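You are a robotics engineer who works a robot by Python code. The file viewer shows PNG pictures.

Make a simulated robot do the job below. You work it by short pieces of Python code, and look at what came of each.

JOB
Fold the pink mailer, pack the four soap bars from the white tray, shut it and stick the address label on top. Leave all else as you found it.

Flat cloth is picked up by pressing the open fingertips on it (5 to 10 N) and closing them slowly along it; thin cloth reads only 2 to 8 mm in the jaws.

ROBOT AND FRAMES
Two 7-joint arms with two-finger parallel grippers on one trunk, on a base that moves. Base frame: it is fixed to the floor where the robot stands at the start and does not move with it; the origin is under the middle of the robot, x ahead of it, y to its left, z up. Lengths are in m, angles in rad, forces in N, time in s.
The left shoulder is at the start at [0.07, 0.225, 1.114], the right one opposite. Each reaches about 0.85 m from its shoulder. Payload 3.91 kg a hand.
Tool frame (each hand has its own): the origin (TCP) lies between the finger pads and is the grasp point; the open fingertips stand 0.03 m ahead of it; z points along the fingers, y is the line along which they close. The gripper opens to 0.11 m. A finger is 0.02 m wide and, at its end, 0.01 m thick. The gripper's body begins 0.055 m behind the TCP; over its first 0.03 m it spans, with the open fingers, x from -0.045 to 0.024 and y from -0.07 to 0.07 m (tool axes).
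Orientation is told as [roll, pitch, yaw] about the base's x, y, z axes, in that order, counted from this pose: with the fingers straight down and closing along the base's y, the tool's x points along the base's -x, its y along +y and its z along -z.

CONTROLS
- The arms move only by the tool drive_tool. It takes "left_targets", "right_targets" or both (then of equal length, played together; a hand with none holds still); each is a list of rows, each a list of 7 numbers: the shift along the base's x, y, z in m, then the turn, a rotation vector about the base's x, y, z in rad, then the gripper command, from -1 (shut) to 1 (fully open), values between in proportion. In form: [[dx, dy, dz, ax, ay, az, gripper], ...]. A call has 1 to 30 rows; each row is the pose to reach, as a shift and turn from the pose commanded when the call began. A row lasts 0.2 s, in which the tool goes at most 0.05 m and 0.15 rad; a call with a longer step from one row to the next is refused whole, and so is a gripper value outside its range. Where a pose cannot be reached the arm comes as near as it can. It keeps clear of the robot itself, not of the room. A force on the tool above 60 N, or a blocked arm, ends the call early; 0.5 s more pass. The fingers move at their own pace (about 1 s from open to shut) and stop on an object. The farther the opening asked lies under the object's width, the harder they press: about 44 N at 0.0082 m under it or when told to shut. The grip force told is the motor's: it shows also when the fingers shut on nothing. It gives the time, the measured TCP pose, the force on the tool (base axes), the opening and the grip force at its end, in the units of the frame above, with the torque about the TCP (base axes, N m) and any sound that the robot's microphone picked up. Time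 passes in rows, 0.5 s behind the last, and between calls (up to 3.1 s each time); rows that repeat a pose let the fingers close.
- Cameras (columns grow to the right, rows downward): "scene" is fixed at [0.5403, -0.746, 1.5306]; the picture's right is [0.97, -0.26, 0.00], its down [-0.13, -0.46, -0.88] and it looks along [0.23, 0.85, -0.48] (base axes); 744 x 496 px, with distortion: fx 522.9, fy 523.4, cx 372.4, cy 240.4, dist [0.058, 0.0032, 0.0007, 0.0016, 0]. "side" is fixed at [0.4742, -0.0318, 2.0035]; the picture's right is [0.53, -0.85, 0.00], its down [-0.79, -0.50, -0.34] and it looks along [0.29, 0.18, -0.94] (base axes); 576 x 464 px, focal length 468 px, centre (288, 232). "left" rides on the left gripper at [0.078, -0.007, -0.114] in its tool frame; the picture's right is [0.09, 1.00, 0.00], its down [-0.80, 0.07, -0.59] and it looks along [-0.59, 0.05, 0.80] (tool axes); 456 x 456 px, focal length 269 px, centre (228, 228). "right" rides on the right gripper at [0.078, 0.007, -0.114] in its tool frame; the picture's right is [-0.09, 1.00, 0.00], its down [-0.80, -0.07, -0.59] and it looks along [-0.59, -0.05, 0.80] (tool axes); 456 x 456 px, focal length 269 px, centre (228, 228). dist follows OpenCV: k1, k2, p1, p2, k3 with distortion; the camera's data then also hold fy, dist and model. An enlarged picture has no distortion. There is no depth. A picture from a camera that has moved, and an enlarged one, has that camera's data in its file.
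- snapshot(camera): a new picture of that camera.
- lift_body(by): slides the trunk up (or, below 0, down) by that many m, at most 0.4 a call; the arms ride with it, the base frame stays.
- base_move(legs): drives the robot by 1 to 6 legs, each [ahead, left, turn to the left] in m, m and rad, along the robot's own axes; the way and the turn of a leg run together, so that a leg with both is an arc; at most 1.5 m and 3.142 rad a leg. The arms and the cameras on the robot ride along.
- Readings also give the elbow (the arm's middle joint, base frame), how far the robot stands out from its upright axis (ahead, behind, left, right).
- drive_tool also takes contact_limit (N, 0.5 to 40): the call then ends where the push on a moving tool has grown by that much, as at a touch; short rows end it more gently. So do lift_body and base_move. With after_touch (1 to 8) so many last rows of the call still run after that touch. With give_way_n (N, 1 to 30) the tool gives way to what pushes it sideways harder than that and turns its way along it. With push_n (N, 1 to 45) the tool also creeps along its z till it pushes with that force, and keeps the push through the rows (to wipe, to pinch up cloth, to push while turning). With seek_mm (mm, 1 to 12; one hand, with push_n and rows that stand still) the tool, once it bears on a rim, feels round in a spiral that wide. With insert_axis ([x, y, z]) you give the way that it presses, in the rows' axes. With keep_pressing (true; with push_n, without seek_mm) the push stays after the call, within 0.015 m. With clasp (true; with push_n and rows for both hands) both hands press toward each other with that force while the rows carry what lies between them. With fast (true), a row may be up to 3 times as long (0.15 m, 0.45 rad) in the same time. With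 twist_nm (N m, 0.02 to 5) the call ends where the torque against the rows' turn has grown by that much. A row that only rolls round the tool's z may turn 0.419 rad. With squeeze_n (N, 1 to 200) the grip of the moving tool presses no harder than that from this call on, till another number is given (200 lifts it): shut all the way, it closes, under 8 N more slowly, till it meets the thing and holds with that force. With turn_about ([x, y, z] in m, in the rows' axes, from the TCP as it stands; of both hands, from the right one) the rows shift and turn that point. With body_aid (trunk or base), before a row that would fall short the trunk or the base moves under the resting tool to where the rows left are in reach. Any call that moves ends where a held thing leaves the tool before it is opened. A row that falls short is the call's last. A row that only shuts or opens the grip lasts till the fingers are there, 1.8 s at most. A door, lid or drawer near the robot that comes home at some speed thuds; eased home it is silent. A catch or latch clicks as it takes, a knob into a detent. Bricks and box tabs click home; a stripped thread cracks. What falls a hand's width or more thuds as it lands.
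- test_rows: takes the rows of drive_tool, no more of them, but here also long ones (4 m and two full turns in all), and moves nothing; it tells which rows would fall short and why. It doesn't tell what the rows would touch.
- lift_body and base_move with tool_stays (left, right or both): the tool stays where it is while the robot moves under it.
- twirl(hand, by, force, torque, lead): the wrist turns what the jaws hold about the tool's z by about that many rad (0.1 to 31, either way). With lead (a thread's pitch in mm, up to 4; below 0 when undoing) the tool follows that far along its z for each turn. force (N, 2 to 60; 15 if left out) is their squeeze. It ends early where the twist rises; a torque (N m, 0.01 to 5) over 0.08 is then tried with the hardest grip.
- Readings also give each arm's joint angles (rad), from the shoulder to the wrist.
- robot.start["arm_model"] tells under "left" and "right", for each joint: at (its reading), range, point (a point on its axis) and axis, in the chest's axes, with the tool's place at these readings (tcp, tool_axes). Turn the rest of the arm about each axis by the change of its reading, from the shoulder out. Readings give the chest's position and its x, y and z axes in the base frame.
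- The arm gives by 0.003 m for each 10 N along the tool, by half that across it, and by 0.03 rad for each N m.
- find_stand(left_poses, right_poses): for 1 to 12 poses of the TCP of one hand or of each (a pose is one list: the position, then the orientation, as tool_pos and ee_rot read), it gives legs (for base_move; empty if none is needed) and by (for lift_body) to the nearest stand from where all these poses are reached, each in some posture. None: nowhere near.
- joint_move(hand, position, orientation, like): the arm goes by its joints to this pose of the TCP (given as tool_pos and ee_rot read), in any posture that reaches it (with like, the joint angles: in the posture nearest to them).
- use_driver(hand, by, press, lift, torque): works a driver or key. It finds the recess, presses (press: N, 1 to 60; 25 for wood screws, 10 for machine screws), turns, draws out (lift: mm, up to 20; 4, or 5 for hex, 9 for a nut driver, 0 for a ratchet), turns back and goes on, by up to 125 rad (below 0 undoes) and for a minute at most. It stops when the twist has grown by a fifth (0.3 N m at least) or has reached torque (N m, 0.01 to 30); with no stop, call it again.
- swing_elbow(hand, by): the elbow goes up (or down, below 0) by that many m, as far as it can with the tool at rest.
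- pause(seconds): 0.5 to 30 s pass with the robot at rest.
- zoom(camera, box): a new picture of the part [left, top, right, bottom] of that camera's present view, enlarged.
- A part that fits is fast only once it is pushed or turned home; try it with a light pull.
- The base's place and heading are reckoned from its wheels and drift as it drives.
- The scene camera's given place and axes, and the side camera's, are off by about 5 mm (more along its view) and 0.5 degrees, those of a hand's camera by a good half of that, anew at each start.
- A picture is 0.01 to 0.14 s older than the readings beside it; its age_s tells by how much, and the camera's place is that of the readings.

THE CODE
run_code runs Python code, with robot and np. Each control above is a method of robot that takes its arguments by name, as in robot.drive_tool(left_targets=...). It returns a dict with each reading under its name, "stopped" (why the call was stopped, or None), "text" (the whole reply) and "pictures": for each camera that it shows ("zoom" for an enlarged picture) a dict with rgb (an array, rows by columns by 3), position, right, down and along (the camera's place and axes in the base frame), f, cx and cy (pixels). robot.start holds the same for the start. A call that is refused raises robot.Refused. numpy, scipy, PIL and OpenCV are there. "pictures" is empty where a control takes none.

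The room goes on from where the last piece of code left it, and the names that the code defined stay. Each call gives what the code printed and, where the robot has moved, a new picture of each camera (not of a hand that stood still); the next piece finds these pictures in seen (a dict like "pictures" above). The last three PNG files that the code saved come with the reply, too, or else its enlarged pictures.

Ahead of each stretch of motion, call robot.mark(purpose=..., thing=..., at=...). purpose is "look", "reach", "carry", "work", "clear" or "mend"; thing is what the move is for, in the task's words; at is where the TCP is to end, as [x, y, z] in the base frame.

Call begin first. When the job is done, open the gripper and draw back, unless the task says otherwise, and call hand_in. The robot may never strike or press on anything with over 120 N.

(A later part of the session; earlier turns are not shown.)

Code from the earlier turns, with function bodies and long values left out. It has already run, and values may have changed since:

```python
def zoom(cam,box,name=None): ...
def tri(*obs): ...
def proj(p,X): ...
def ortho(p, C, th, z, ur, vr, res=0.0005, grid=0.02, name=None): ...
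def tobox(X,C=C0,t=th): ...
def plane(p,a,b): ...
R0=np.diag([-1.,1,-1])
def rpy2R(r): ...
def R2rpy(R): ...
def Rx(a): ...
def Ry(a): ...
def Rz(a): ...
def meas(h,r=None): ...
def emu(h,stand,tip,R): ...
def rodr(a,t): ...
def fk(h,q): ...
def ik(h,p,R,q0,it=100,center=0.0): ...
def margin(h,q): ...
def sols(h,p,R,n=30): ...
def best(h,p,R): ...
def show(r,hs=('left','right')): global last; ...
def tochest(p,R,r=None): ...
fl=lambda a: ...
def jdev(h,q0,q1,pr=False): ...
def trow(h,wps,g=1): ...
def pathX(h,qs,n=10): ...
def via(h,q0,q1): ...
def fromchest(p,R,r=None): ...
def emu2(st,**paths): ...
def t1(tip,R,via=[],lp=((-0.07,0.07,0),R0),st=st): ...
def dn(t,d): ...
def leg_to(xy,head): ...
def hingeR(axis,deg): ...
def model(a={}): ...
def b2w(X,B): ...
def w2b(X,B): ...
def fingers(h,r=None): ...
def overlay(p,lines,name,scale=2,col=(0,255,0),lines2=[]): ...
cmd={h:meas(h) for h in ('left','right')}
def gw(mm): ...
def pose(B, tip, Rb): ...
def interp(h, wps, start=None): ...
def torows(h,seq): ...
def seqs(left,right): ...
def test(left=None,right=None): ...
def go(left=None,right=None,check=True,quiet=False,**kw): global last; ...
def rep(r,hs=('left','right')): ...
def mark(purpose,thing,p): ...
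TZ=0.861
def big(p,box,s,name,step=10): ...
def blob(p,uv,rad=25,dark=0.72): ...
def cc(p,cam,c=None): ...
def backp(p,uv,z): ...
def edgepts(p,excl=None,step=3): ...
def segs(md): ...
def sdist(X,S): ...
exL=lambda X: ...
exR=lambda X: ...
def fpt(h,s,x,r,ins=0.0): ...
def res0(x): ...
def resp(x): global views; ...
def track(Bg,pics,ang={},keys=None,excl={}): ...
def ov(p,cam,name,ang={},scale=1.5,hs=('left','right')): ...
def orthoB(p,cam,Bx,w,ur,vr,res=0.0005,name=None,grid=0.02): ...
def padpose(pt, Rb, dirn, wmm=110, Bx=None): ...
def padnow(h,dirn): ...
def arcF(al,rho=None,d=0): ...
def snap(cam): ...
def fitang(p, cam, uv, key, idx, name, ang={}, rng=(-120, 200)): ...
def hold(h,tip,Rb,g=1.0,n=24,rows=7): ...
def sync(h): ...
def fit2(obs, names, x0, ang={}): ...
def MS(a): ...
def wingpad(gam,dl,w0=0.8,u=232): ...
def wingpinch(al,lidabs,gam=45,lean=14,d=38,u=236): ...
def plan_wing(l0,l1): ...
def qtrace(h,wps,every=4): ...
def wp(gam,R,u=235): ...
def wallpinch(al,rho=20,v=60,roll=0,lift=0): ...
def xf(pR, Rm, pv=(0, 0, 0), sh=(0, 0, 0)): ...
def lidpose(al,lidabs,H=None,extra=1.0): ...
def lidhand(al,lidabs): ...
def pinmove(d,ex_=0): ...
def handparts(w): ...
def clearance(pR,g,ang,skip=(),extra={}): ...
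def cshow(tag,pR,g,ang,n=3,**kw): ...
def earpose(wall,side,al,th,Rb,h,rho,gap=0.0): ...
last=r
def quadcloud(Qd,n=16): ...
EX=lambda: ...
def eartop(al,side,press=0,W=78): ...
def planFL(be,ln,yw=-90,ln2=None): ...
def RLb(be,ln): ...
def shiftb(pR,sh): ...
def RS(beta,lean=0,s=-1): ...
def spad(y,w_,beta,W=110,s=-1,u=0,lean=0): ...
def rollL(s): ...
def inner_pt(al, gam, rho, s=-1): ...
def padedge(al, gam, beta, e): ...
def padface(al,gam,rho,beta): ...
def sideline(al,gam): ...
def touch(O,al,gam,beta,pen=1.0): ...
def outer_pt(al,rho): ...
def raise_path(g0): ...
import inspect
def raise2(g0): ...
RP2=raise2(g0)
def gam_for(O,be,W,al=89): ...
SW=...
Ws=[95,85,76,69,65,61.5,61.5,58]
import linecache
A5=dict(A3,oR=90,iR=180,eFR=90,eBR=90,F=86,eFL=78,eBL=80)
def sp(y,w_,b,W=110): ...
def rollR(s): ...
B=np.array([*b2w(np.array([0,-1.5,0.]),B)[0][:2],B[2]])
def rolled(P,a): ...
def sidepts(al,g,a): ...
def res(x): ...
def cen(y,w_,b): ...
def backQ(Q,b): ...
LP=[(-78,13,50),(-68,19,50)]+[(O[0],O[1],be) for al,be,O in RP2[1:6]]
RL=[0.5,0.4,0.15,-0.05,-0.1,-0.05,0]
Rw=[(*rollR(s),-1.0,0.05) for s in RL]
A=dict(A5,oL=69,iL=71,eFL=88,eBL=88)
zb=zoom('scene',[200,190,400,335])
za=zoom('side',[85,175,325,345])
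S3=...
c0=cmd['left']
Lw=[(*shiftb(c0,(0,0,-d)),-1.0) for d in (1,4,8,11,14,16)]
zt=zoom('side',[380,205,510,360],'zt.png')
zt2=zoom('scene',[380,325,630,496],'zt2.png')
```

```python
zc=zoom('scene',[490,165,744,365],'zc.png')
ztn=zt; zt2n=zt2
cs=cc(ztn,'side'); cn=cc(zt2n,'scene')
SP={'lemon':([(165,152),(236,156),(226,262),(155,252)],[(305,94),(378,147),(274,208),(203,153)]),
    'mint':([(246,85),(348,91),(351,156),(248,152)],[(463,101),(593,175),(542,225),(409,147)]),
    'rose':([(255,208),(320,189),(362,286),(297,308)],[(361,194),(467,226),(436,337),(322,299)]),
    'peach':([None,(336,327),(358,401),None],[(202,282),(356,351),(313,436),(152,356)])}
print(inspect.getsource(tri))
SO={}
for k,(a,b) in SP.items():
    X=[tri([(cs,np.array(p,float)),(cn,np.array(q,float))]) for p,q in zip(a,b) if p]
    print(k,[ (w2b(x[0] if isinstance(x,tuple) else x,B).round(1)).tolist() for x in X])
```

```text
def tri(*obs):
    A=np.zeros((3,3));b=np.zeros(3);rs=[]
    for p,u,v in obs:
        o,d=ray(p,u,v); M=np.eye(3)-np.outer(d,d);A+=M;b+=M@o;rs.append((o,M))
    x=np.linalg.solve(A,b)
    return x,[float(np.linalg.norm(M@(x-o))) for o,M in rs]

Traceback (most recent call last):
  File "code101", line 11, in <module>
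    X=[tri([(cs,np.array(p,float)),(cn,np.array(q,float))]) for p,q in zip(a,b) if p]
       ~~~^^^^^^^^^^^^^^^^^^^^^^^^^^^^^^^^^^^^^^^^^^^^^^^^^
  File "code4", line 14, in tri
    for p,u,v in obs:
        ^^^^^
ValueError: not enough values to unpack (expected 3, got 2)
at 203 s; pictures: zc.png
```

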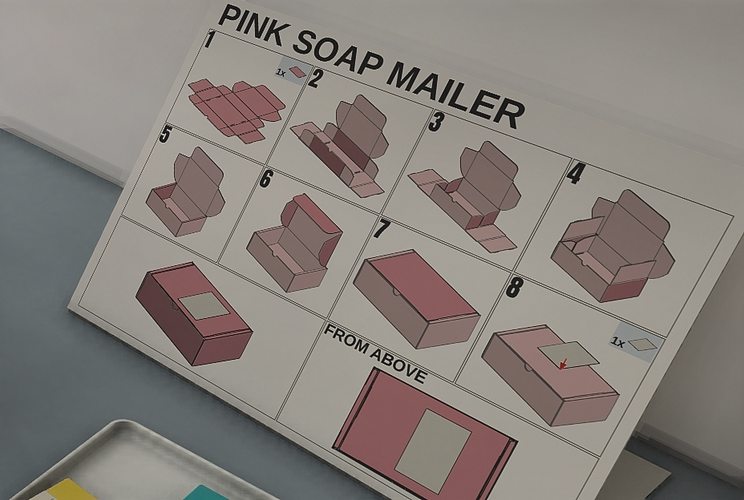

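```python
for k,(a,b) in SP.items():
    X=[tri((cs,*p),(cn,*q)) for p,q in zip(a,b) if p]
    print(k,[(w2b(x[0],B).round(1)).tolist() for x in X],[round(x[1][0]*1000,1) for x in X])
for k,(a,b) in SP.items():
    for h in (27,):
        Q=w2b(backp(cn,np.array(b,float),TZ+h/1000),B); c=Q.mean(0); e=np.roll(Q,-1,0)-Q; L=np.linalg.norm(e,axis=1)
        i=0 if L[0]>L[1] else 1; d=e[i]-e[i+2]
        print(k,'scene',c.round(1),L.round(1),round(np.degrees(np.arctan2(d[1],d[0]))%180,1))
        if a[0]:
            Q=w2b(backp(cs,np.array(a,float),TZ+h/1000),B); c=Q.mean(0); e=np.roll(Q,-1,0)-Q; L=np.linalg.norm(e,axis=1)
            i=0 if L[0]>L[1] else 1; d=e[i]-e[i+2]
            print(k,'side ',c.round(1),L.round(1),round(np.degrees(np.arctan2(d[1],d[0]))%180,1))
# heights of bars: vertical edges in the scene picture
for nm,t_,b_ in (('lemon',(274,208),(274,237)),('mint',(542,225),(537,253)),('rose',(436,337),(431,367)),('peach',(313,436),(309,464))):
    for h in (25,28,31,34):
        X=backp(cn,np.array([t_],float),TZ+h/1000)[0]; X[2]=TZ+0.003; print(nm,h,proj(cn,X[None])[0].round(0),b_,end=' | ')
    print()
print('rim',[w2b(tri((cs,*p),(cn,*q))[0],B).round(1).tolist() for p,q in (((139,47),(370,27)),((390,60),(686,200)))])
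print(w2b(backp(cn,np.array([(36,285),(200,158),(370,27),(686,200),(150,392),(270,490),(560,335)],float),TZ+0.016),B).round(0))
```

```text
lemon [[122.5, -434.8, 25.8], [125.3, -491.9, 24.4], [35.4, -488.3, 28.7], [36.5, -432.0, 26.8]] [0.1, 3.0, 0.2, 0.7]
mint [[191.8, -499.0, 25.9], [197.9, -583.7, 26.4], [141.0, -587.5, 26.8], [133.0, -503.4, 26.5]] [0.0, 1.0, 0.1, 0.8]
rose [[84.3, -510.2, 25.8], [108.4, -562.5, 27.2], [32.6, -598.1, 27.6], [6.7, -546.5, 28.2]] [0.8, 0.2, 0.6, 0.3]
peach [[-3.9, -578.0, 26.4], [-59.0, -596.7, 26.3]] [0.0, 0.8]
lemon scene [  78.7 -462.    27. ] [57.  83.1 54.9 84.5] 177.0
lemon side  [  80.2 -462.    27. ] [58.8 91.2 57.3 86.2] 177.7
mint scene [ 165.2 -543.7   27. ] [84.2 55.5 84.  57.3] 94.3
mint side  [ 165.7 -543.3   27. ] [85.8 57.6 85.3 59.5] 95.4
rose scene [  58.  -554.2   27. ] [57.9 82.7 58.1 82.4] 25.5
rose side  [  58.1 -554.4   27. ] [57.6 84.2 57.2 86. ] 24.9
peach scene [ -45.2 -547.8   27. ] [84.  57.5 85.  56.1] 108.9
lemon 25 [271. 237.] (274, 237) | lemon 28 [270. 241.] (274, 237) | lemon 31 [270. 245.] (274, 237) | lemon 34 [269. 249.] (274, 237) | 
mint 25 [535. 254.] (537, 253) | mint 28 [534. 258.] (537, 253) | mint 31 [533. 262.] (537, 253) | mint 34 [532. 266.] (537, 253) | 
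rose 25 [430. 367.] (431, 367) | rose 28 [429. 371.] (431, 367) | rose 31 [429. 375.] (431, 367) | rose 34 [428. 379.] (431, 367) | 
peach 25 [309. 466.] (309, 464) | peach 28 [308. 471.] (309, 464) | peach 31 [307. 475.] (309, 464) | peach 34 [307. 479.] (309, 464) | 
rim [[218.4, -409.2, 13.0], [236.0, -622.5, 13.9]]
[[ -95. -438.   16.]
 [  42. -426.   16.]
 [ 215. -411.   16.]
 [ 231. -623.   16.]
 [ -95. -525.   16.]
 [ -89. -599.   16.]
 [  93. -632.   16.]]
at 203 s; pictures: none, as the robot has not moved
```

```python
A5.update(oL=90,iL=180,eFL=90,eBL=90,lid=-16,wR=16)
Bs=B.copy()   # frame in which the soaps were measured
SO={'lemon':(79.5,-462,-92.7),'mint':(165.5,-543.5,5),'peach':(-45,-548,19),'rose':(58,-554.3,-65)}
def RY(psi,lean): return Rz(psi)@Ry(-lean)@R0
print((RY(0,12)[:,2]).round(2))
sync('left'); cmd['right']=meas('right')
def sgrasp(k,dz=0,lean=12): u,v,psi=SO[k]; return pose(Bs,(u,v,11+dz),RY(psi,lean))
up=[(*shiftb(cmd['right'],(0,0,80)),0.0)]
for k in SO:
    w=up+[(*sgrasp(k,90),1.0),(*sgrasp(k),1.0),(*sgrasp(k,110),1.0)]
    print(k,test(right=w)); qtrace('right',w,6)
```

```text
[ 0.21  0.   -0.98]
lemon every row is in reach
0 [ 0.89  0.5  -1.42  1.45 -1.27 -0.56  2.37] 0.0 0.19
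6 [ 1.    0.77 -1.4   1.59 -1.35 -0.48  2.84] 0.0 0.12
12 [ 0.62  0.78 -0.65  1.24 -1.46 -0.8   2.99] 0.0106 0.01
18 [ 0.46  0.58 -0.2   0.95 -1.1  -1.12  2.6 ] 0.0 0.36
mint right hand would fall short: row 19 (row 19: joint 3 at its end (1 is at the shoulder); short by 0.018 m and 0.0 rad; another posture of the arm reaches the last pose; with body_aid the robot looks for a place from which the rows are in reach)
0 [ 0.89  0.5  -1.42  1.45 -1.27 -0.56  2.37] 0.0 0.19
6 [ 1.05  0.83 -1.45  1.55 -1.22 -0.38  2.16] 0.0 0.24
12 [ 1.1   0.95 -1.46  1.08 -1.04 -0.1   1.56] 0.0 0.43
18 [ 0.96  0.47 -2.56  0.04 -0.05  0.84  2.31] 0.0302 0.01
peach every row is in reach
0 [ 0.89  0.5  -1.42  1.45 -1.27 -0.56  2.37] 0.0 0.19
6 [ 0.98  0.98 -1.46  1.8  -1.19 -0.43  2.17] 0.0 0.28
12 [ 0.87  1.45 -1.45  1.72 -0.84 -0.15  1.5 ] 0.0 0.62
18 [ 0.69  1.31 -1.5   1.25 -0.56  0.11  1.18] 0.0 0.9
rose every row is in reach
0 [ 0.89  0.5  -1.42  1.45 -1.27 -0.56  2.37] 0.0 0.19
6 [ 0.99  0.86 -1.42  1.66 -1.29 -0.46  2.61] 0.0 0.18
12 [ 0.92  1.12 -1.3   1.42 -1.14 -0.37  2.63] 0.0 0.32
18 [ 0.77  0.92 -1.19  0.83 -0.91 -0.3   2.44] 0.0 0.55
at 203 s; pictures: scene, side
```

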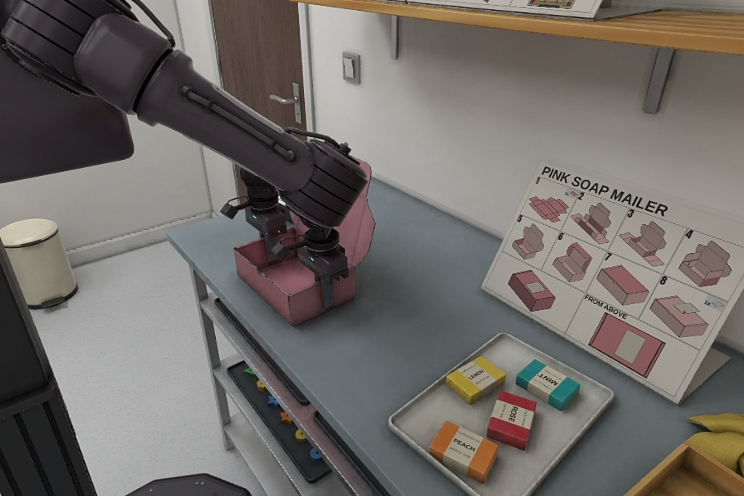

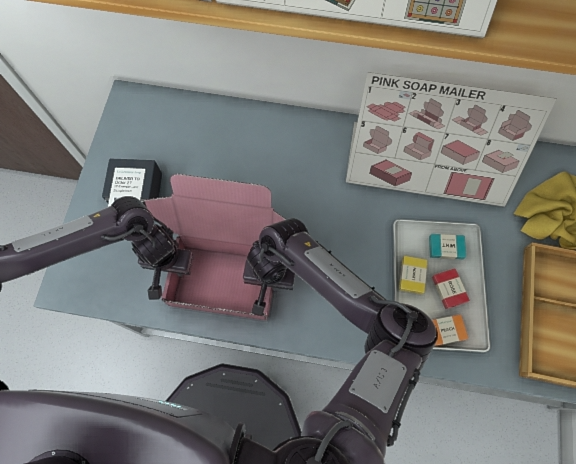

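```python
def qrun(h,wps,q=None,start=None):
    q=np.array(last[h+'_joint angles']) if q is None else q; out=[]
    for p,R,g in interp(h,wps,start):
        q,e=ik(h,*tochest(p,R),q,it=25,center=0.03); out.append((q.copy(),e,margin(h,q)))
    return out
def summ(o): i=int(np.argmin([m for q,e,m in o])); return 'n %d maxerr %.4f minmargin %.2f at %d %s end %s'%(len(o),max(e for q,e,m in o),o[i][2],i,o[i][0].round(2),o[-1][0].round(2))
def sg(k,dz,lean,psi=None): u,v,p_=SO[k]; return pose(Bs,(u,v,11+dz),RY(p_ if psi is None else psi,lean))
for k,lean,psi,slot in (('mint',20,None,(38,52)),('mint',24,None,(38,52)),('peach',12,None,(38,-50)),('lemon',10,87.3,(-22,52)),('lemon',10,None,(-22,52)),('rose',10,None,(-22,-50)),('rose',10,115,(-22,-50))):
    a=[(*pose(B,(0,-125,100),RY(0,8)),0.0),(*sg(k,80,lean,psi),1.0),(*sg(k,0,lean,psi),1.0)]
    b=[(*sg(k,50,lean,psi),1.0),(*pose(B,(0,-170,115),RY(0,lean)),1.0),(*pose(B,(slot[0]-15,slot[1],100),RY(0,lean)),1.0),(*pose(B,(*slot,12),RY(0,lean)),1.0)]
    print(k,lean,psi,summ(qrun('right',a)),'\n    ',summ(qrun('right',a+b)),'\n    ',test(right=a)[:90],'|',test(right=a+b)[:90])
    cshow('    slot',b[-1][:2],gw(89),A5,n=4,skip=('base','eFL','eBL','eFR','eBR'))
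```

```text
mint 20 None n 19 maxerr 0.0000 minmargin 0.14 at 2 [ 0.93  0.61 -1.4   1.73 -1.33 -0.66  2.53] end [ 0.99  0.57 -1.96  0.19 -0.46  0.55  1.59] 
     n 43 maxerr 0.0000 minmargin 0.14 at 2 [ 0.93  0.61 -1.4   1.73 -1.33 -0.66  2.53] end [ 0.72  0.09 -1.43  1.17 -0.76 -1.01  2.08] 
     every row is in reach | right hand would fall short: row 28, 29, 30 (row 28: the arm would meet the other arm; sho
    slot [(0, 'mount+', 'iL'), (2, 'fing+', 'iL'), (6, 'mount+', 'oL'), (7, 'tip+', 'iL')]
mint 24 None n 19 maxerr 0.0000 minmargin 0.14 at 2 [ 0.93  0.61 -1.4   1.73 -1.33 -0.66  2.53] end [ 0.93  0.64 -1.49  0.24 -0.6   0.34  1.2 ] 
     n 43 maxerr 0.0000 minmargin 0.14 at 2 [ 0.93  0.61 -1.4   1.73 -1.33 -0.66  2.53] end [ 0.65  0.12 -1.42  1.24 -0.55 -1.09  1.9 ] 
     every row is in reach | right hand would fall short: row 28, 29, 30 (row 28: the arm would meet the other arm; sho
    slot [(0, 'mount+', 'iL'), (2, 'fing+', 'iL'), (5, 'body', 'iL'), (6, 'mount+', 'oL')]
peach 12 None n 19 maxerr 0.0000 minmargin 0.14 at 2 [ 0.93  0.61 -1.4   1.73 -1.33 -0.66  2.53] end [ 0.63  1.31 -1.42  1.25 -0.58  0.1   1.16] 
     n 40 maxerr 0.0000 minmargin 0.12 at 36 [ 0.91  0.38 -1.37  1.57 -1.35 -0.79  2.56] end [ 0.79  0.33 -1.42  1.3  -0.99 -0.79  2.21] 
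     every row is in reach | every row is in reach
    slot [(2, 'mount-', 'iR'), (4, 'fing-', 'iR'), (8, 'mount-', 'oR'), (9, 'tip-', 'iR')]
lemon 10 87.3 n 17 maxerr 0.0000 minmargin 0.14 at 2 [ 0.93  0.61 -1.4   1.73 -1.33 -0.66  2.53] end [ 1.04  0.72 -1.7   0.56 -0.98  0.34 -0.05] 
     n 40 maxerr 0.0000 minmargin 0.04 at 36 [ 0.97  0.07 -1.54  1.46 -1.43 -0.76  2.87] end [ 0.82  0.05 -1.55  1.2  -1.08 -0.83  2.47] 
     every row is in reach | right hand would fall short: row 28, 29, 30 (row 28: the arm would meet the other arm; sho
    slot [(1, 'mount+', 'iL'), (2, 'fing+', 'iL'), (6, 'mount+', 'oL'), (7, 'tip+', 'iL')]
lemon 10 None n 18 maxerr 0.0062 minmargin 0.01 at 10 [ 0.77  0.89 -1.05  1.45 -1.34 -0.61  2.99] end [ 0.53  0.62 -0.4   0.82 -1.05 -0.93  2.62] 
     n 42 maxerr 0.0296 minmargin 0.01 at 10 [ 0.77  0.89 -1.05  1.45 -1.34 -0.61  2.99] end [ 0.3   0.06 -0.96  1.32 -0.56 -1.31  1.48] 
     every row is in reach | right hand would fall short: row 28, 29, 30 (row 28: the arm would meet the other arm; sho
    slot [(1, 'mount+', 'iL'), (2, 'fing+', 'iL'), (6, 'mount+', 'oL'), (7, 'tip+', 'iL')]
rose 10 None n 19 maxerr 0.0000 minmargin 0.14 at 2 [ 0.93  0.61 -1.4   1.73 -1.33 -0.66  2.53] end [ 0.75  0.89 -1.1   0.76 -0.95 -0.31  2.37] 
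     n 40 maxerr 0.0000 minmargin 0.03 at 36 [ 0.87  0.41 -1.42  1.73 -1.44 -0.81  2.75] end [ 0.75  0.38 -1.46  1.48 -1.05 -0.85  2.35] 
     every row is in reach | every row is in reach
    slot [(2, 'mount-', 'iR'), (4, 'fing-', 'iR'), (8, 'mount-', 'oR'), (9, 'tip-', 'iR')]
rose 10 115 n 21 maxerr 0.0016 minmargin 0.01 at 20 [ 1.    0.58 -2.56  0.16 -0.33  1.07  0.08] end [ 1.    0.58 -2.56  0.16 -0.33  1.07  0.08] 
     n 45 maxerr 0.0016 minmargin 0.01 at 20 [ 1.    0.58 -2.56  0.16 -0.33  1.07  0.08] end [ 0.81  0.38 -1.54  1.48 -1.04 -0.8   2.41] 
     every row is in reach | right hand would fall short: row 14 (row 14: joint 3, 4 at its end (1 is at the shoulder);
    slot [(2, 'mount-', 'iR'), (4, 'fing-', 'iR'), (8, 'mount-', 'oR'), (9, 'tip-', 'iR')]
at 203 s; pictures: scene, side
```

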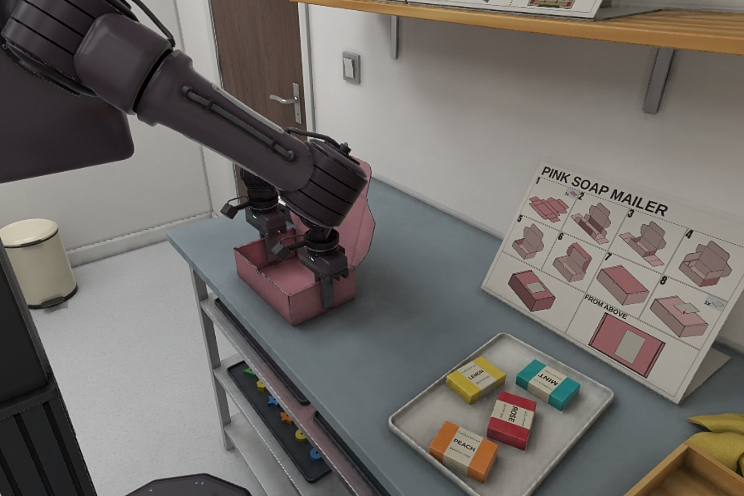

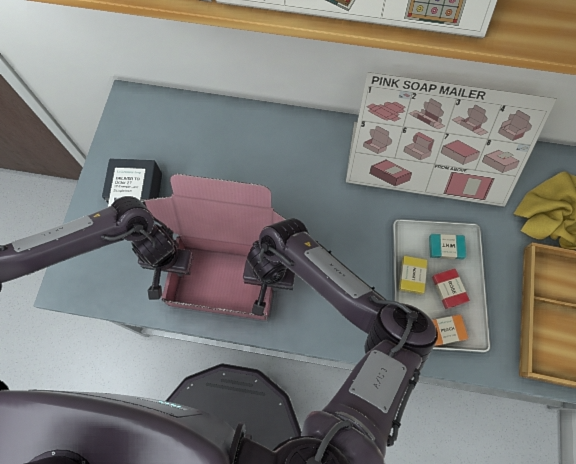

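```python
def lidax(lam):
    l=np.radians(lam); return np.array([-np.cos(l),0,np.sin(l)]),np.array([-np.sin(l),0,-np.cos(l)])   # along the lid, inner normal
HG=np.array([77,0,76.5])
def frame(z,x): z=np.array(z,float); z/=np.linalg.norm(z); x=np.array(x,float); x=x-z*(x@z); x/=np.linalg.norm(x); return np.c_[x,np.cross(z,x),z]
def wingpinch(sv,lam,phi,tau=18,s=100,d=42,back=0):
    es,en=lidax(lam); f=np.radians(phi); t=np.radians(tau); dd=np.array([0,sv*np.cos(f),0])+np.sin(f)*en
    z=-(np.cos(t)*es+np.sin(t)*dd); return pose(B,HG+[0,sv*110.5,0]+s*es+d*dd-back*z,frame(z,dd))
def flappinch(lam,phi,v=-40,sig=25,rho=42,back=0,cam=-1):
    es,en=lidax(lam); f=np.radians(phi); t=np.radians(sig); dd=np.cos(f)*es+np.sin(f)*en
    z=-(np.cos(t)*dd+np.sin(t)*np.array([0,-1,0])); return pose(B,HG+[0,v,0]+151*es+rho*dd-back*z,frame(z,(0,cam,0)))
def straddle(sv,lam,s=100,a=14,d2=38,ap=0.6,off=0,camup=False,lamR=None):
    es,en=lidax(lam); ev=np.array([0,sv,0.]); P1=HG+s*es+(110.5-a)*ev-1.5*en; P2=HG+s*es+112*ev+d2*en
    y=P2-P1; W=np.linalg.norm(y); y/=W; zb=-(y@en)*ev+(y@ev)*en; z=np.sqrt(1-ap*ap)*zb-ap*es; x=np.cross(y,z)
    if (x@es>0)!=camup: x=-x
    return (*pose(B,(P1+P2)/2-off*z,frame(z,x)),gw(W))
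for h,sv in (('left',1),('right',-1)):
    up=[(*pose(B,(0,sv*125,110),RY(0,8)),0.0),(*pose(B,(40,sv*200,200),RS(15,5,sv)),0.0)]
    for tau in (18,30):
        w=up+[(*wingpinch(sv,106,0,tau,back=50),0.0),(*wingpinch(sv,106,0,tau),0.0)]
        o=qrun(h,w); w2=[(*wingpinch(sv,l,f,tau),0.0) for l,f in ((104,30),(102,60),(100,95))]; o2=qrun(h,w2,o[-1][0],w[-1])
        print(h,'tau',tau,summ(o[8:]),'\n     fold',summ(o2))
    for ap in (0.45,0.6,0.8):
        w3=[(*wingpinch(sv,100,95,tau,back=50),0.0),straddle(sv,100,ap=ap,off=70),straddle(sv,100,ap=ap)]; o3=qrun(h,w3,o2[-1][0],w2[-1])
        w4=[straddle(sv,l,ap=ap) for l in (85,70,55,35)]; o4=qrun(h,w4,o3[-1][0],w3[-1])
        print('   straddle',ap,summ(o3),'\n      swing',summ(o4))
    if h=='right':
        for sig in (10,30,50):
            w5=[(*wingpinch(sv,100,95,tau,back=60),0.0),(*flappinch(102,0,sig=sig,back=50),0.0),(*flappinch(102,0,sig=sig),0.0)]; o5=qrun(h,w5,o2[-1][0],w2[-1])
            w6=[(*flappinch(104,f,sig=sig),0.0) for f in (25,50,75,105)]; o6=qrun(h,w6,o5[-1][0],w5[-1])
            print('   flap',sig,summ(o5),'\n      fold',summ(o6))
```

```text
Traceback (most recent call last):
  File "code105", line 17, in <module>
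    up=[(*pose(B,(0,sv*125,110),RY(0,8)),0.0),(*pose(B,(40,sv*200,200),RS(15,5,sv)),0.0)]
          ~~~~^^^^^^^^^^^^^^^^^^^^^^^^^^
  File "code24", line 6, in pose
    R=Rz(np.degrees(B[2]))@Rb; return b2w(np.array(tip,float),B)[0]-0.03*R[:,2],R
                                      ~~~^^^^^^^^^^^^^^^^^^^^^^^
  File "code23", line 31, in b2w
    C,ex,ey=frame(B[:2].tolist()+[TZ],B[2]); X=np.atleast_2d(X)/1000.
            ~~~~~^^^^^^^^^^^^^^^^^^^^^^^^^^
  File "code105", line 4, in frame
    def frame(z,x): z=np.array(z,float); z/=np.linalg.norm(z); x=np.array(x,float); x=x-z*(x@z); x/=np.linalg.norm(x); return np.c_[x,np.cross(z,x),z]
                                                                                           ~^~
ValueError: matmul: Input operand 0 does not have enough dimensions (has 0, gufunc core with signature (n?,k),(k,m?)->(n?,m?) requires 1)
at 203 s; pictures: none, as the robot has not moved
```

```python
import ast
def restore(name,before):
    src=None
    for i in range(1,before):
        k='code%d'%i
        if k in linecache.cache:
            t=''.join(linecache.cache[k][2])
            try: tree=ast.parse(t)
            except: continue
            for nd in tree.body:
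                if isinstance(nd,ast.FunctionDef) and nd.name==name: src=ast.get_source_segment(t,nd)
    return src
zx=frame
src=restore('frame',105); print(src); exec(src)
for n in ('lidax','wingpinch','flappinch','straddle','sg','qrun','summ','RY','cen','sp','backQ','rolled','sidepts','res','gam_for'): 
    s0=restore(n,73)
    if s0: print('was defined before:',n)
t=''.join(linecache.cache['code105'][2]); t=t.replace('frame(','zx(')
exec(t)
```

```text
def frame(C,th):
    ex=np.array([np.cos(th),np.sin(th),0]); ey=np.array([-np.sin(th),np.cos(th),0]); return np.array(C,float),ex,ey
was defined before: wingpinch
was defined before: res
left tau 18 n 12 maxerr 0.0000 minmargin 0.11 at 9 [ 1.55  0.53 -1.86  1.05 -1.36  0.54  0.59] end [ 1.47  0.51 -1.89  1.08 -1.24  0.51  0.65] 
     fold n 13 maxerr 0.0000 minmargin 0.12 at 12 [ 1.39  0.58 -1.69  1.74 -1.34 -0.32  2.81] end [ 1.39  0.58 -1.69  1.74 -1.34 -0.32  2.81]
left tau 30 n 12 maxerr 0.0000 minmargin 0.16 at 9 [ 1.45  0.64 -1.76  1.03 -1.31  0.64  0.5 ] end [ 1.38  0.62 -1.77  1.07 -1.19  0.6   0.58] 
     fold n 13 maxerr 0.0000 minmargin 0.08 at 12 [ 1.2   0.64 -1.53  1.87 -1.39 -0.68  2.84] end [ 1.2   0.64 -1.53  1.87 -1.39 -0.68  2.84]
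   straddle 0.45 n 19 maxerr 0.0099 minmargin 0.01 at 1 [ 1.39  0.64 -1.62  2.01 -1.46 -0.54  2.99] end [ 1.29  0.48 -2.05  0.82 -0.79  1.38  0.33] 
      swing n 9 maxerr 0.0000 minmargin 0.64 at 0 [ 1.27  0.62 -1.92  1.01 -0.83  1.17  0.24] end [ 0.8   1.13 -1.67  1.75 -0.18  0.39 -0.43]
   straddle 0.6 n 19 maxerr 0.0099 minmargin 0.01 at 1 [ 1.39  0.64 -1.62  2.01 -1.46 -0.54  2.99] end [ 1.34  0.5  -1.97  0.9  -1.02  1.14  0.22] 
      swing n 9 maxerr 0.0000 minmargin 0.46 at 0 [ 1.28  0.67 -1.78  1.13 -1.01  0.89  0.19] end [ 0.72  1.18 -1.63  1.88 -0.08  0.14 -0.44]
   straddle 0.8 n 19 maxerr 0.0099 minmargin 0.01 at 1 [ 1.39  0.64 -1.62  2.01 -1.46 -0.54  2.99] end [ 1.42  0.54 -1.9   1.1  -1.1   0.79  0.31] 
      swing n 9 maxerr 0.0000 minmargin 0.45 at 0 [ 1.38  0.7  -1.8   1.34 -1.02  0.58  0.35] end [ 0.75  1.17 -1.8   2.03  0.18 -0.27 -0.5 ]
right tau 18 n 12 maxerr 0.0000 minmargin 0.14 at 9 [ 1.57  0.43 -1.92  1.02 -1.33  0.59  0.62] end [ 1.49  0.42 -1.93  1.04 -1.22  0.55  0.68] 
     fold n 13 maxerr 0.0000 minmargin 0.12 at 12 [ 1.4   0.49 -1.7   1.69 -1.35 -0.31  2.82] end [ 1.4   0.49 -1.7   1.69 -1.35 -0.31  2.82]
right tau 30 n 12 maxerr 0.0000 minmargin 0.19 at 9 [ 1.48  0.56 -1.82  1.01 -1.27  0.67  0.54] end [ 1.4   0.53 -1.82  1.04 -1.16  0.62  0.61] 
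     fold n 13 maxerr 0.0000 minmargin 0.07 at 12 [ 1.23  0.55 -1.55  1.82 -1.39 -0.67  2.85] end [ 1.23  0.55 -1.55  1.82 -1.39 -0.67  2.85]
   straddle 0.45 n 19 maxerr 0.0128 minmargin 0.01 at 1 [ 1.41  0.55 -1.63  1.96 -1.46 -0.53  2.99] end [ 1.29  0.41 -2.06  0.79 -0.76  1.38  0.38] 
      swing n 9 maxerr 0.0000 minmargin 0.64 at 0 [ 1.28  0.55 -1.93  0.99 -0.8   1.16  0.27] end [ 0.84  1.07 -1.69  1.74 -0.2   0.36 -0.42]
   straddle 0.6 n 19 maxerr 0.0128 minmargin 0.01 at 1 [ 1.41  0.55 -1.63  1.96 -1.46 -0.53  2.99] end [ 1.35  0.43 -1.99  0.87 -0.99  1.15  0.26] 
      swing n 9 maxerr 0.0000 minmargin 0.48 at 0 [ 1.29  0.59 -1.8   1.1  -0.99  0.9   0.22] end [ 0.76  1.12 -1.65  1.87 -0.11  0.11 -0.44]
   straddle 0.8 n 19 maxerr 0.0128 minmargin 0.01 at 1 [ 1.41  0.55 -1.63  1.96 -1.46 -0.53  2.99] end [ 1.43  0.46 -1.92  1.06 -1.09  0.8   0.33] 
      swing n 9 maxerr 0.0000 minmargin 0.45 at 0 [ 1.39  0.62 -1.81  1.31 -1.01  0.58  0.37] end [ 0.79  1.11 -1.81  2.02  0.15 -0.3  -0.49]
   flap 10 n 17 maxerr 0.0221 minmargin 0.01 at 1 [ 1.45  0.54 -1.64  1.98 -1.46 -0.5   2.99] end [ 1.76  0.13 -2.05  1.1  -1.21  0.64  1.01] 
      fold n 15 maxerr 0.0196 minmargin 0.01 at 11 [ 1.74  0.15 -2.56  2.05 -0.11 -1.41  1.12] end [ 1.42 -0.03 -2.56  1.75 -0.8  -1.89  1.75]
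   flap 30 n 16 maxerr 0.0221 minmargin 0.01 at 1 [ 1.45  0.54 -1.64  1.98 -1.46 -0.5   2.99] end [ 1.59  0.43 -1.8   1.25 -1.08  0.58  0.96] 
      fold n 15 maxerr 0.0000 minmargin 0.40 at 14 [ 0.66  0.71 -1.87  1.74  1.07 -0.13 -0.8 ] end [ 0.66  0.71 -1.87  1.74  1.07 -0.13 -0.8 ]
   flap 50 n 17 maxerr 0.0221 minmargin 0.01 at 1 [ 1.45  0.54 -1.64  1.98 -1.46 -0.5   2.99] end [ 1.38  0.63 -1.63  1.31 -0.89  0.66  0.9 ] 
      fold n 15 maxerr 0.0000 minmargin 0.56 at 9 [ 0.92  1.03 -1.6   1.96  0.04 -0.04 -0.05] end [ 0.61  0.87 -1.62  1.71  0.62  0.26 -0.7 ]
at 203 s; pictures: none, as the robot has not moved
```

```python
pL=meas('left'); pR_=meas('right')
LW0=shiftb(wingpinch(1,106,0,back=70),(0,55,0))
Lw=[(*pL,-1.0),(*pL,gw(26)),(*shiftb(pL,(0,0,40)),gw(30),0.05),(*pose(B,(0,122,98),RS(3,0,1)),gw(34),0.05),(*pose(B,(20,200,190),RS(15,0,1)@Rz(35)),gw(34),0.045),(*LW0,gw(34),0.045)]
Rw=[(*pR_,-1.0),(*pR_,gw(26)),(*shiftb(pR_,(0,0,40)),gw(34),0.05),(*pose(B,(0,-123,98),RY(0,4)),gw(50),0.05),(*pose(B,(10,-230,115),RY(1,10)),1.0,0.045),(*sg('mint',62,22),1.0,0.045)]
print(summ(qrun('left',Lw)),summ(qrun('right',Rw)))
for h,w in (('left',Lw),('right',Rw)):
    print(h,[min((round(float(d)),a,c) for d,a,c in clearance(x[:2],x[2],A5,extra=EX())) for x in interp(h,w)[3:14]])
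mark('reach','mint soap bar',Rw[-1][0])
r=go(Lw,Rw,squeeze_n=20)
def soapbox(u,v,psi,Bx=None,top=26.5):
    Q=np.array([(a*28.5,b*42.5,0) for a,b in ((1,1),(1,-1),(-1,-1),(-1,1),(1,1))])@Rz(psi).T+[u,v,top]; return b2w(Q,Bs if Bx is None else Bx)
overlay(cc(snap('right'),'right'),[soapbox(*SO[k]) for k in SO],'o1.png',scale=2,lines2=fingers('right'))
zb=zoom('scene',[215,130,415,335]); ov(zb,'scene','o2.png',A5,scale=2)
za=zoom('side',[130,165,320,330]); ov(za,'side','o3.png',A5,scale=1.9)
```

```text
n 16 maxerr 0.0000 minmargin 0.02 at 15 [ 1.58  0.58 -1.89  0.96 -1.45  0.59  0.41] end [ 1.58  0.58 -1.89  0.96 -1.45  0.59  0.41] n 15 maxerr 0.0000 minmargin 0.09 at 3 [ 0.94  0.58 -1.39  1.66 -1.38 -0.59  2.52] end [ 0.99  0.9  -1.38  0.68 -0.76  0.12  1.23]
left [(22, 'tip-', 'iL'), (39, 'tip-', 'iL'), (56, 'body', 'wL'), (64, 'body', 'wL'), (66, 'tip+', 'wL'), (72, 'tip+', 'wL'), (60, 'tip+', 'wL'), (51, 'tip+', 'wL'), (44, 'tip+', 'wL'), (43, 'tip+', 'wL'), (46, 'tip+', 'wL')]
right [(25, 'tip+', 'iR'), (24, 'tip+', 'iR'), (34, 'tip+', 'oR'), (53, 'body', 'wR'), (51, 'body', 'wR'), (69, 'fing+', 'wR'), (96, 'tip-', 'table'), (91, 'tip+', 'table'), (85, 'tip-', 'table'), (80, 'tip+', 'table'), (75, 'tip+', 'table')]
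t=207.5 stopped: None
  left tip [121.6 231.4 233.9] rpy [-17.2 -16.7 -84.7] F [-0.3 -0.5  0.3] T [-0.04 -0.    0.01] w 0.0342 g 0.1 q [ 1.66  0.6  -2.04  1.05 -1.35  0.67  0.5 ]
  right tip [ 168.1 -542.9   71.1] rpy [  0.5 -21.9   5. ] F [ 0.3 -0.5  0.8] T [ 0.01 -0.01  0.02] w 0.1098 g 0.0 q [ 1.04  0.91 -1.52  0.7  -0.71  0.18  1.32]
  > left joints allow a turn about the tool's z of: [3.84, -2.443]
  > right joints allow a turn about the tool's z of: [6.109, -4.887]
  > stops so far: 1, the hardest at 73 N
at 208 s; pictures: scene, right, left, side, o1.png, o2.png, o3.png
```

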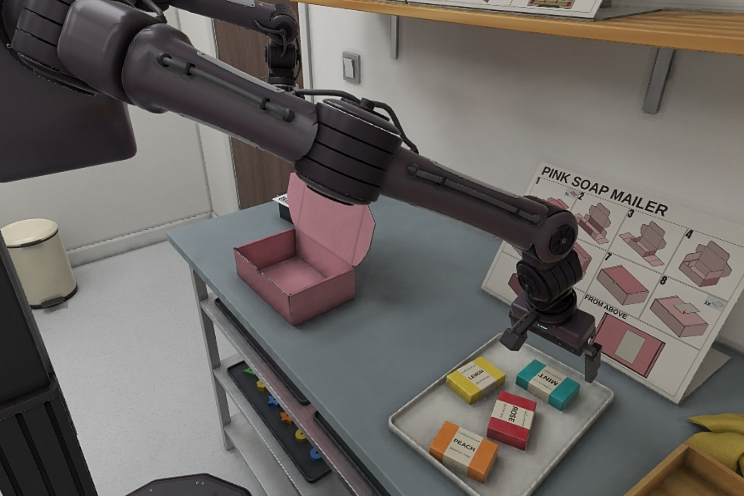

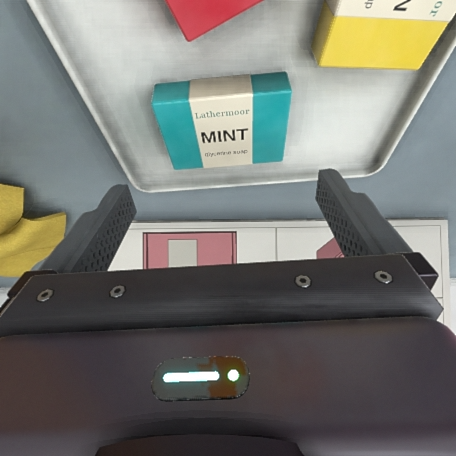

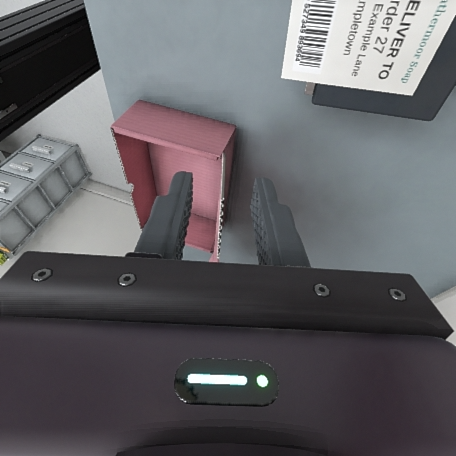

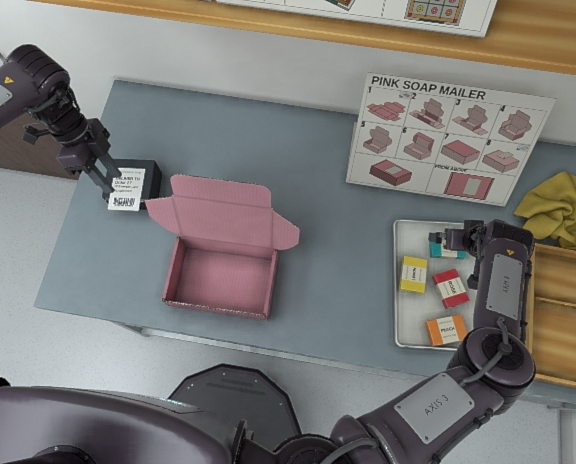

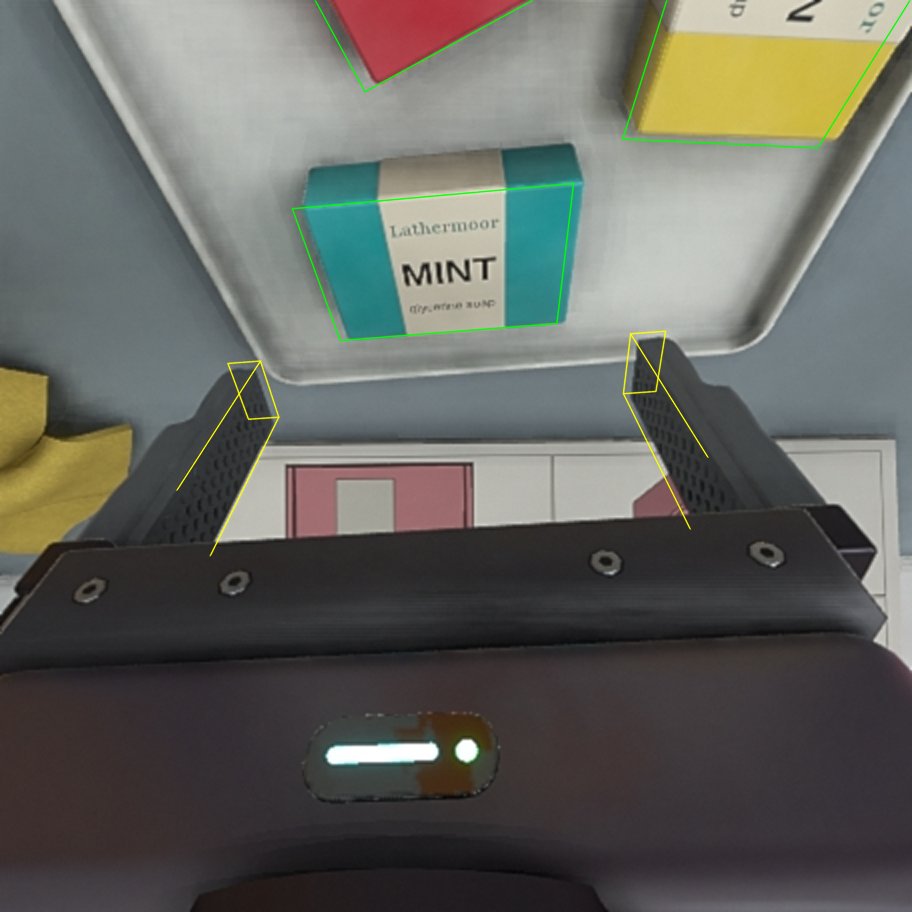

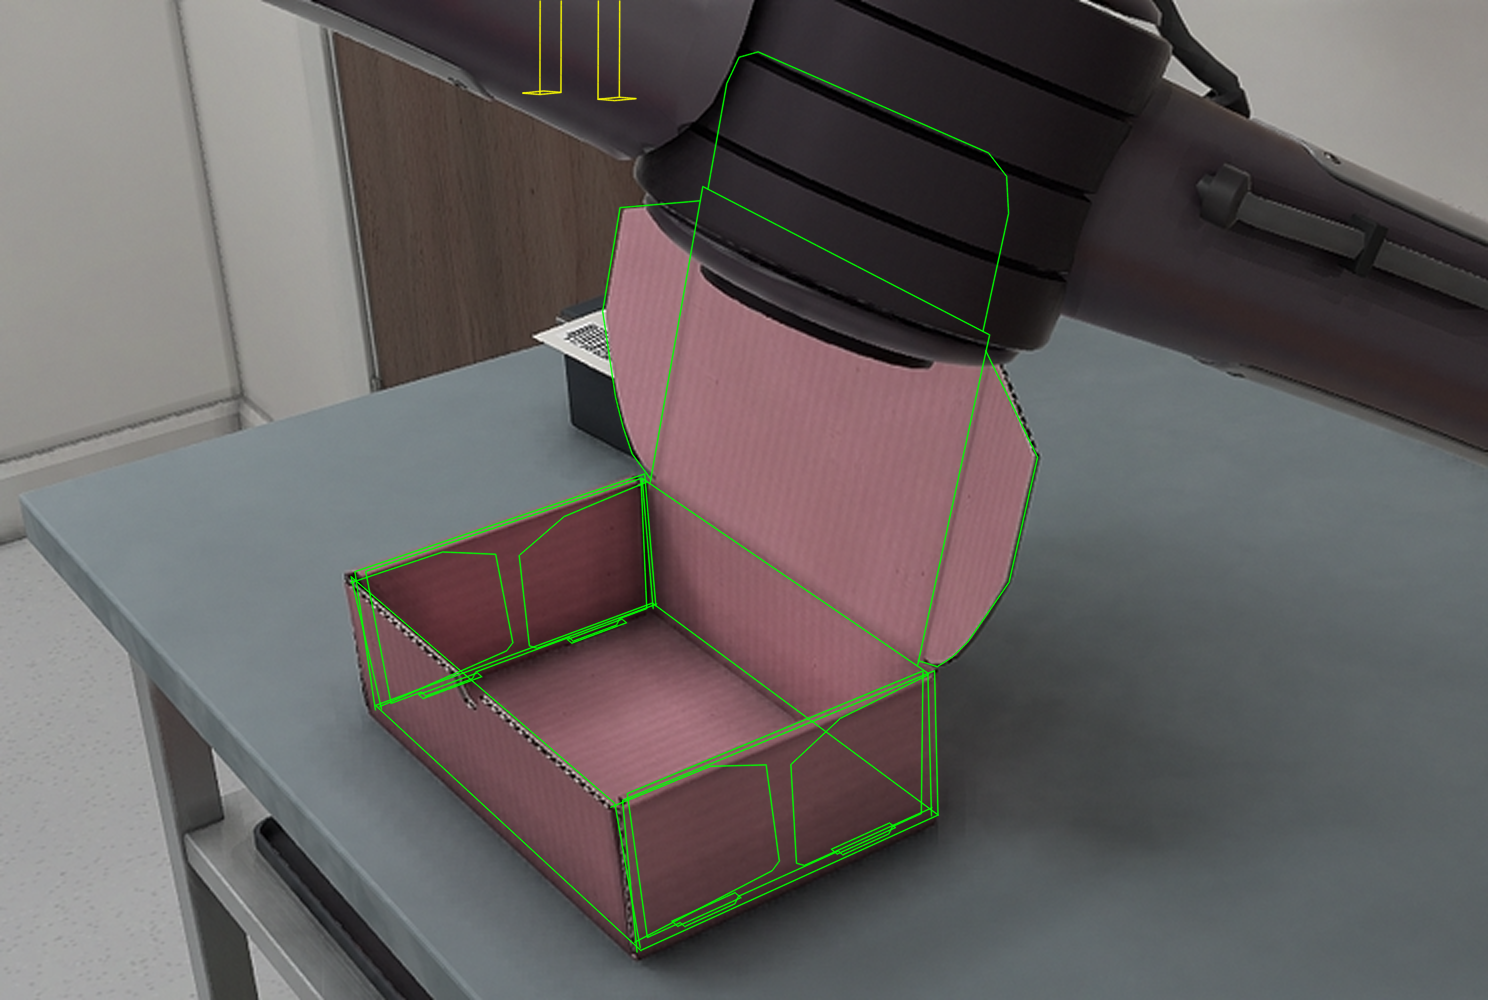

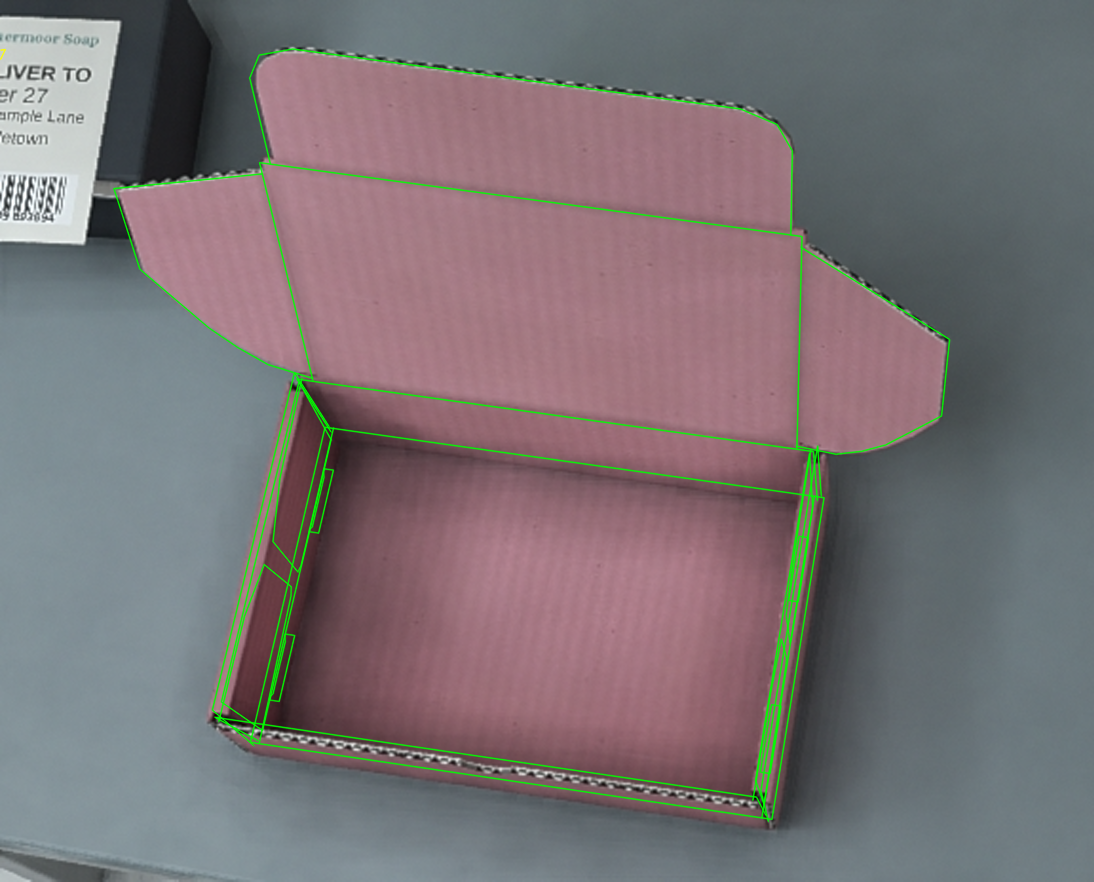

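```python
B=np.array([*b2w(np.array([-1.5,-0.5,0.]),B)[0][:2],B[2]])
cmd['left']=meas('left'); cmd['right']=meas('right')
SO={k:(u-0.5,v+2.5,p) for k,(u,v,p) in SO.items()}
def held(Bx,u,v,psi,lean,dz=0):
    off=Rz(psi)@np.array([7*np.tan(np.radians(lean)),0,0]); return pose(Bx,np.array([u,v,12.5+dz])+off,RY(psi,lean))
def pick(k,lean,pre=()):
    u,v,psi=SO[k]; G=lambda dz:held(Bs,u,v,psi,lean,dz)
    mark('reach',k+' soap bar',G(0)[0])
    r=go(right=list(pre)+[(*G(22),gw(104),0.045),(*G(6),gw(104),0.03),(*G(0),gw(104)),(*G(0),-1.0)],squeeze_n=20)
    return r
r=pick('mint',22)
```

```text
t=210.6 stopped: None
  left tip [123.3 231.9 234.1] rpy [-17.2 -16.7 -84.7] F [-0.1  0.1 -0.8] T [-0.   -0.01  0.  ] w 0.0342 g 0.1 q [ 1.66  0.6  -2.04  1.05 -1.35  0.67  0.49]
  right tip [ 169.9 -542.8   12. ] rpy [  0.1 -22.    5.2] F [-0.5 -0.1  0.3] T [-0.02 -0.04  0.  ] w 0.0849 g 17.2 q [ 0.97  0.66 -1.65  0.3  -0.57  0.38  1.33]
  > right joints allow a turn about the tool's z of: [1.745, -5.061]
  > stops so far: 1, the hardest at 73 N
at 211 s; pictures: scene, right, side
```

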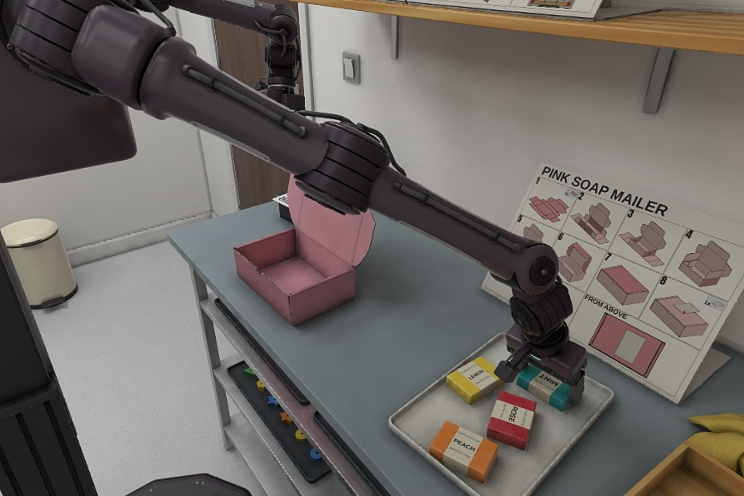

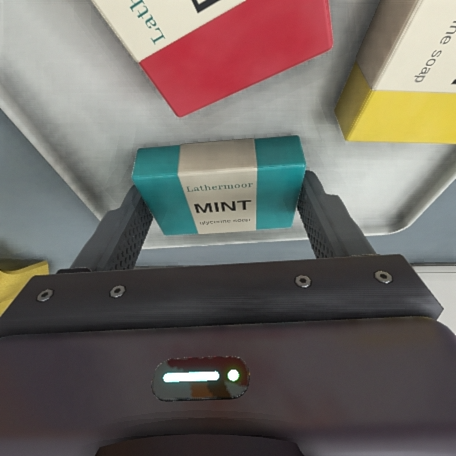

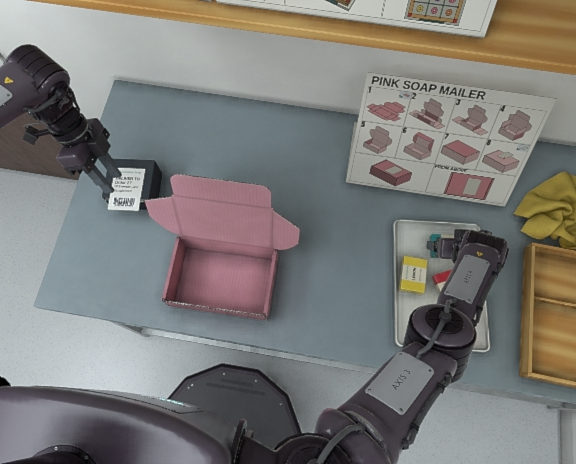

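```python
def soapcloud(pR,lean):
    # corners of the held soap (box mm)
    R=Rz(-np.degrees(B[2]))@pR[1]; tip=w2b(pR[0]+0.03*pR[1][:,2],B); return tip
def carry_rows(k,lean,slot,vin):
    u,v,psi=SO[k]; G=lambda dz:held(Bs,u,v,psi,lean,dz)
    w=[(*G(8),-1.0),(*G(32),-1.0),(*held(Bs,u-0.12*(u-10),v+35,psi*0.9,lean,62),-1.0,0.05),(*held(B,10,-250,psi*0.2,lean,96),-1.0,0.048),(*held(B,5,-150,0,lean,102),-1.0,0.048)]
    if vin>0: w+=[(*held(B,8,-30,0,lean,98),-1.0,0.048),(*held(B,slot[0]*0.5,vin-22,0,lean,80),-1.0,0.048)]
    else: w+=[(*held(B,slot[0]*0.3,-75,0,lean,100),-1.0,0.04),(*held(B,slot[0]*0.5,vin+2,0,lean,92),-1.0,0.04)]
    w+=[(*held(B,slot[0]*0.8,vin,0,lean,55),-1.0,0.04),(*held(B,slot[0],vin,0,lean,32),-1.0,0.03)]
    return w
w=carry_rows('mint',22,(38,51.5),45)
print(summ(qrun('right',w)))
print([min((round(float(d)),a,c) for d,a,c in clearance(x[:2],gw(85),A5,skip=('base',)) if c!='table') for x in interp('right',w)[8:]])
mark('carry','mint soap bar',held(B,38,51.5,0,22)[0])
r=go(right=w)
ov(snap('right'),'right','o1.png',A5,scale=2,hs=['right'])
```

```text
n 20 maxerr 0.0000 minmargin 0.14 at 15 [ 0.69  0.37 -1.22  1.71 -1.32 -1.15  2.5 ] end [ 0.71  0.15 -1.37  1.32 -0.84 -1.1   2.12]
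[(72, 'fing+', 'wR'), (65, 'tip+', 'wR'), (51, 'tip+', 'oR'), (31, 'tip+', 'oR'), (33, 'tip+', 'iR'), (43, 'tip-', 'oR'), (29, 'tip-', 'iR'), (42, 'tip-', 'iR'), (56, 'tip+', 'lid'), (40, 'tip+', 'iL'), (13, 'fing+', 'iL'), (11, 'fing+', 'iL')]
t=215.1 stopped: None
  left tip [123.  233.2 234.2] rpy [-17.2 -16.8 -84.6] F [-0.2  0.2  0.3] T [ 0.01 -0.    0.01] w 0.0342 g 0.0 q [ 1.66  0.6  -2.04  1.05 -1.35  0.67  0.5 ]
  right tip [39.7 46.7 45.6] rpy [ -0.5 -22.1   0.4] F [ 0.3 -0.3 -1.9] T [-0.01  0.   -0.04] w 0.0848 g 16.7 q [ 0.82  0.13 -1.5   1.32 -0.93 -1.02  2.32]
  > right joints allow a turn about the tool's z of: [2.793, -6.283]
  > stops so far: 1, the hardest at 73 N
at 215 s; pictures: scene, right, side, o1.png
```

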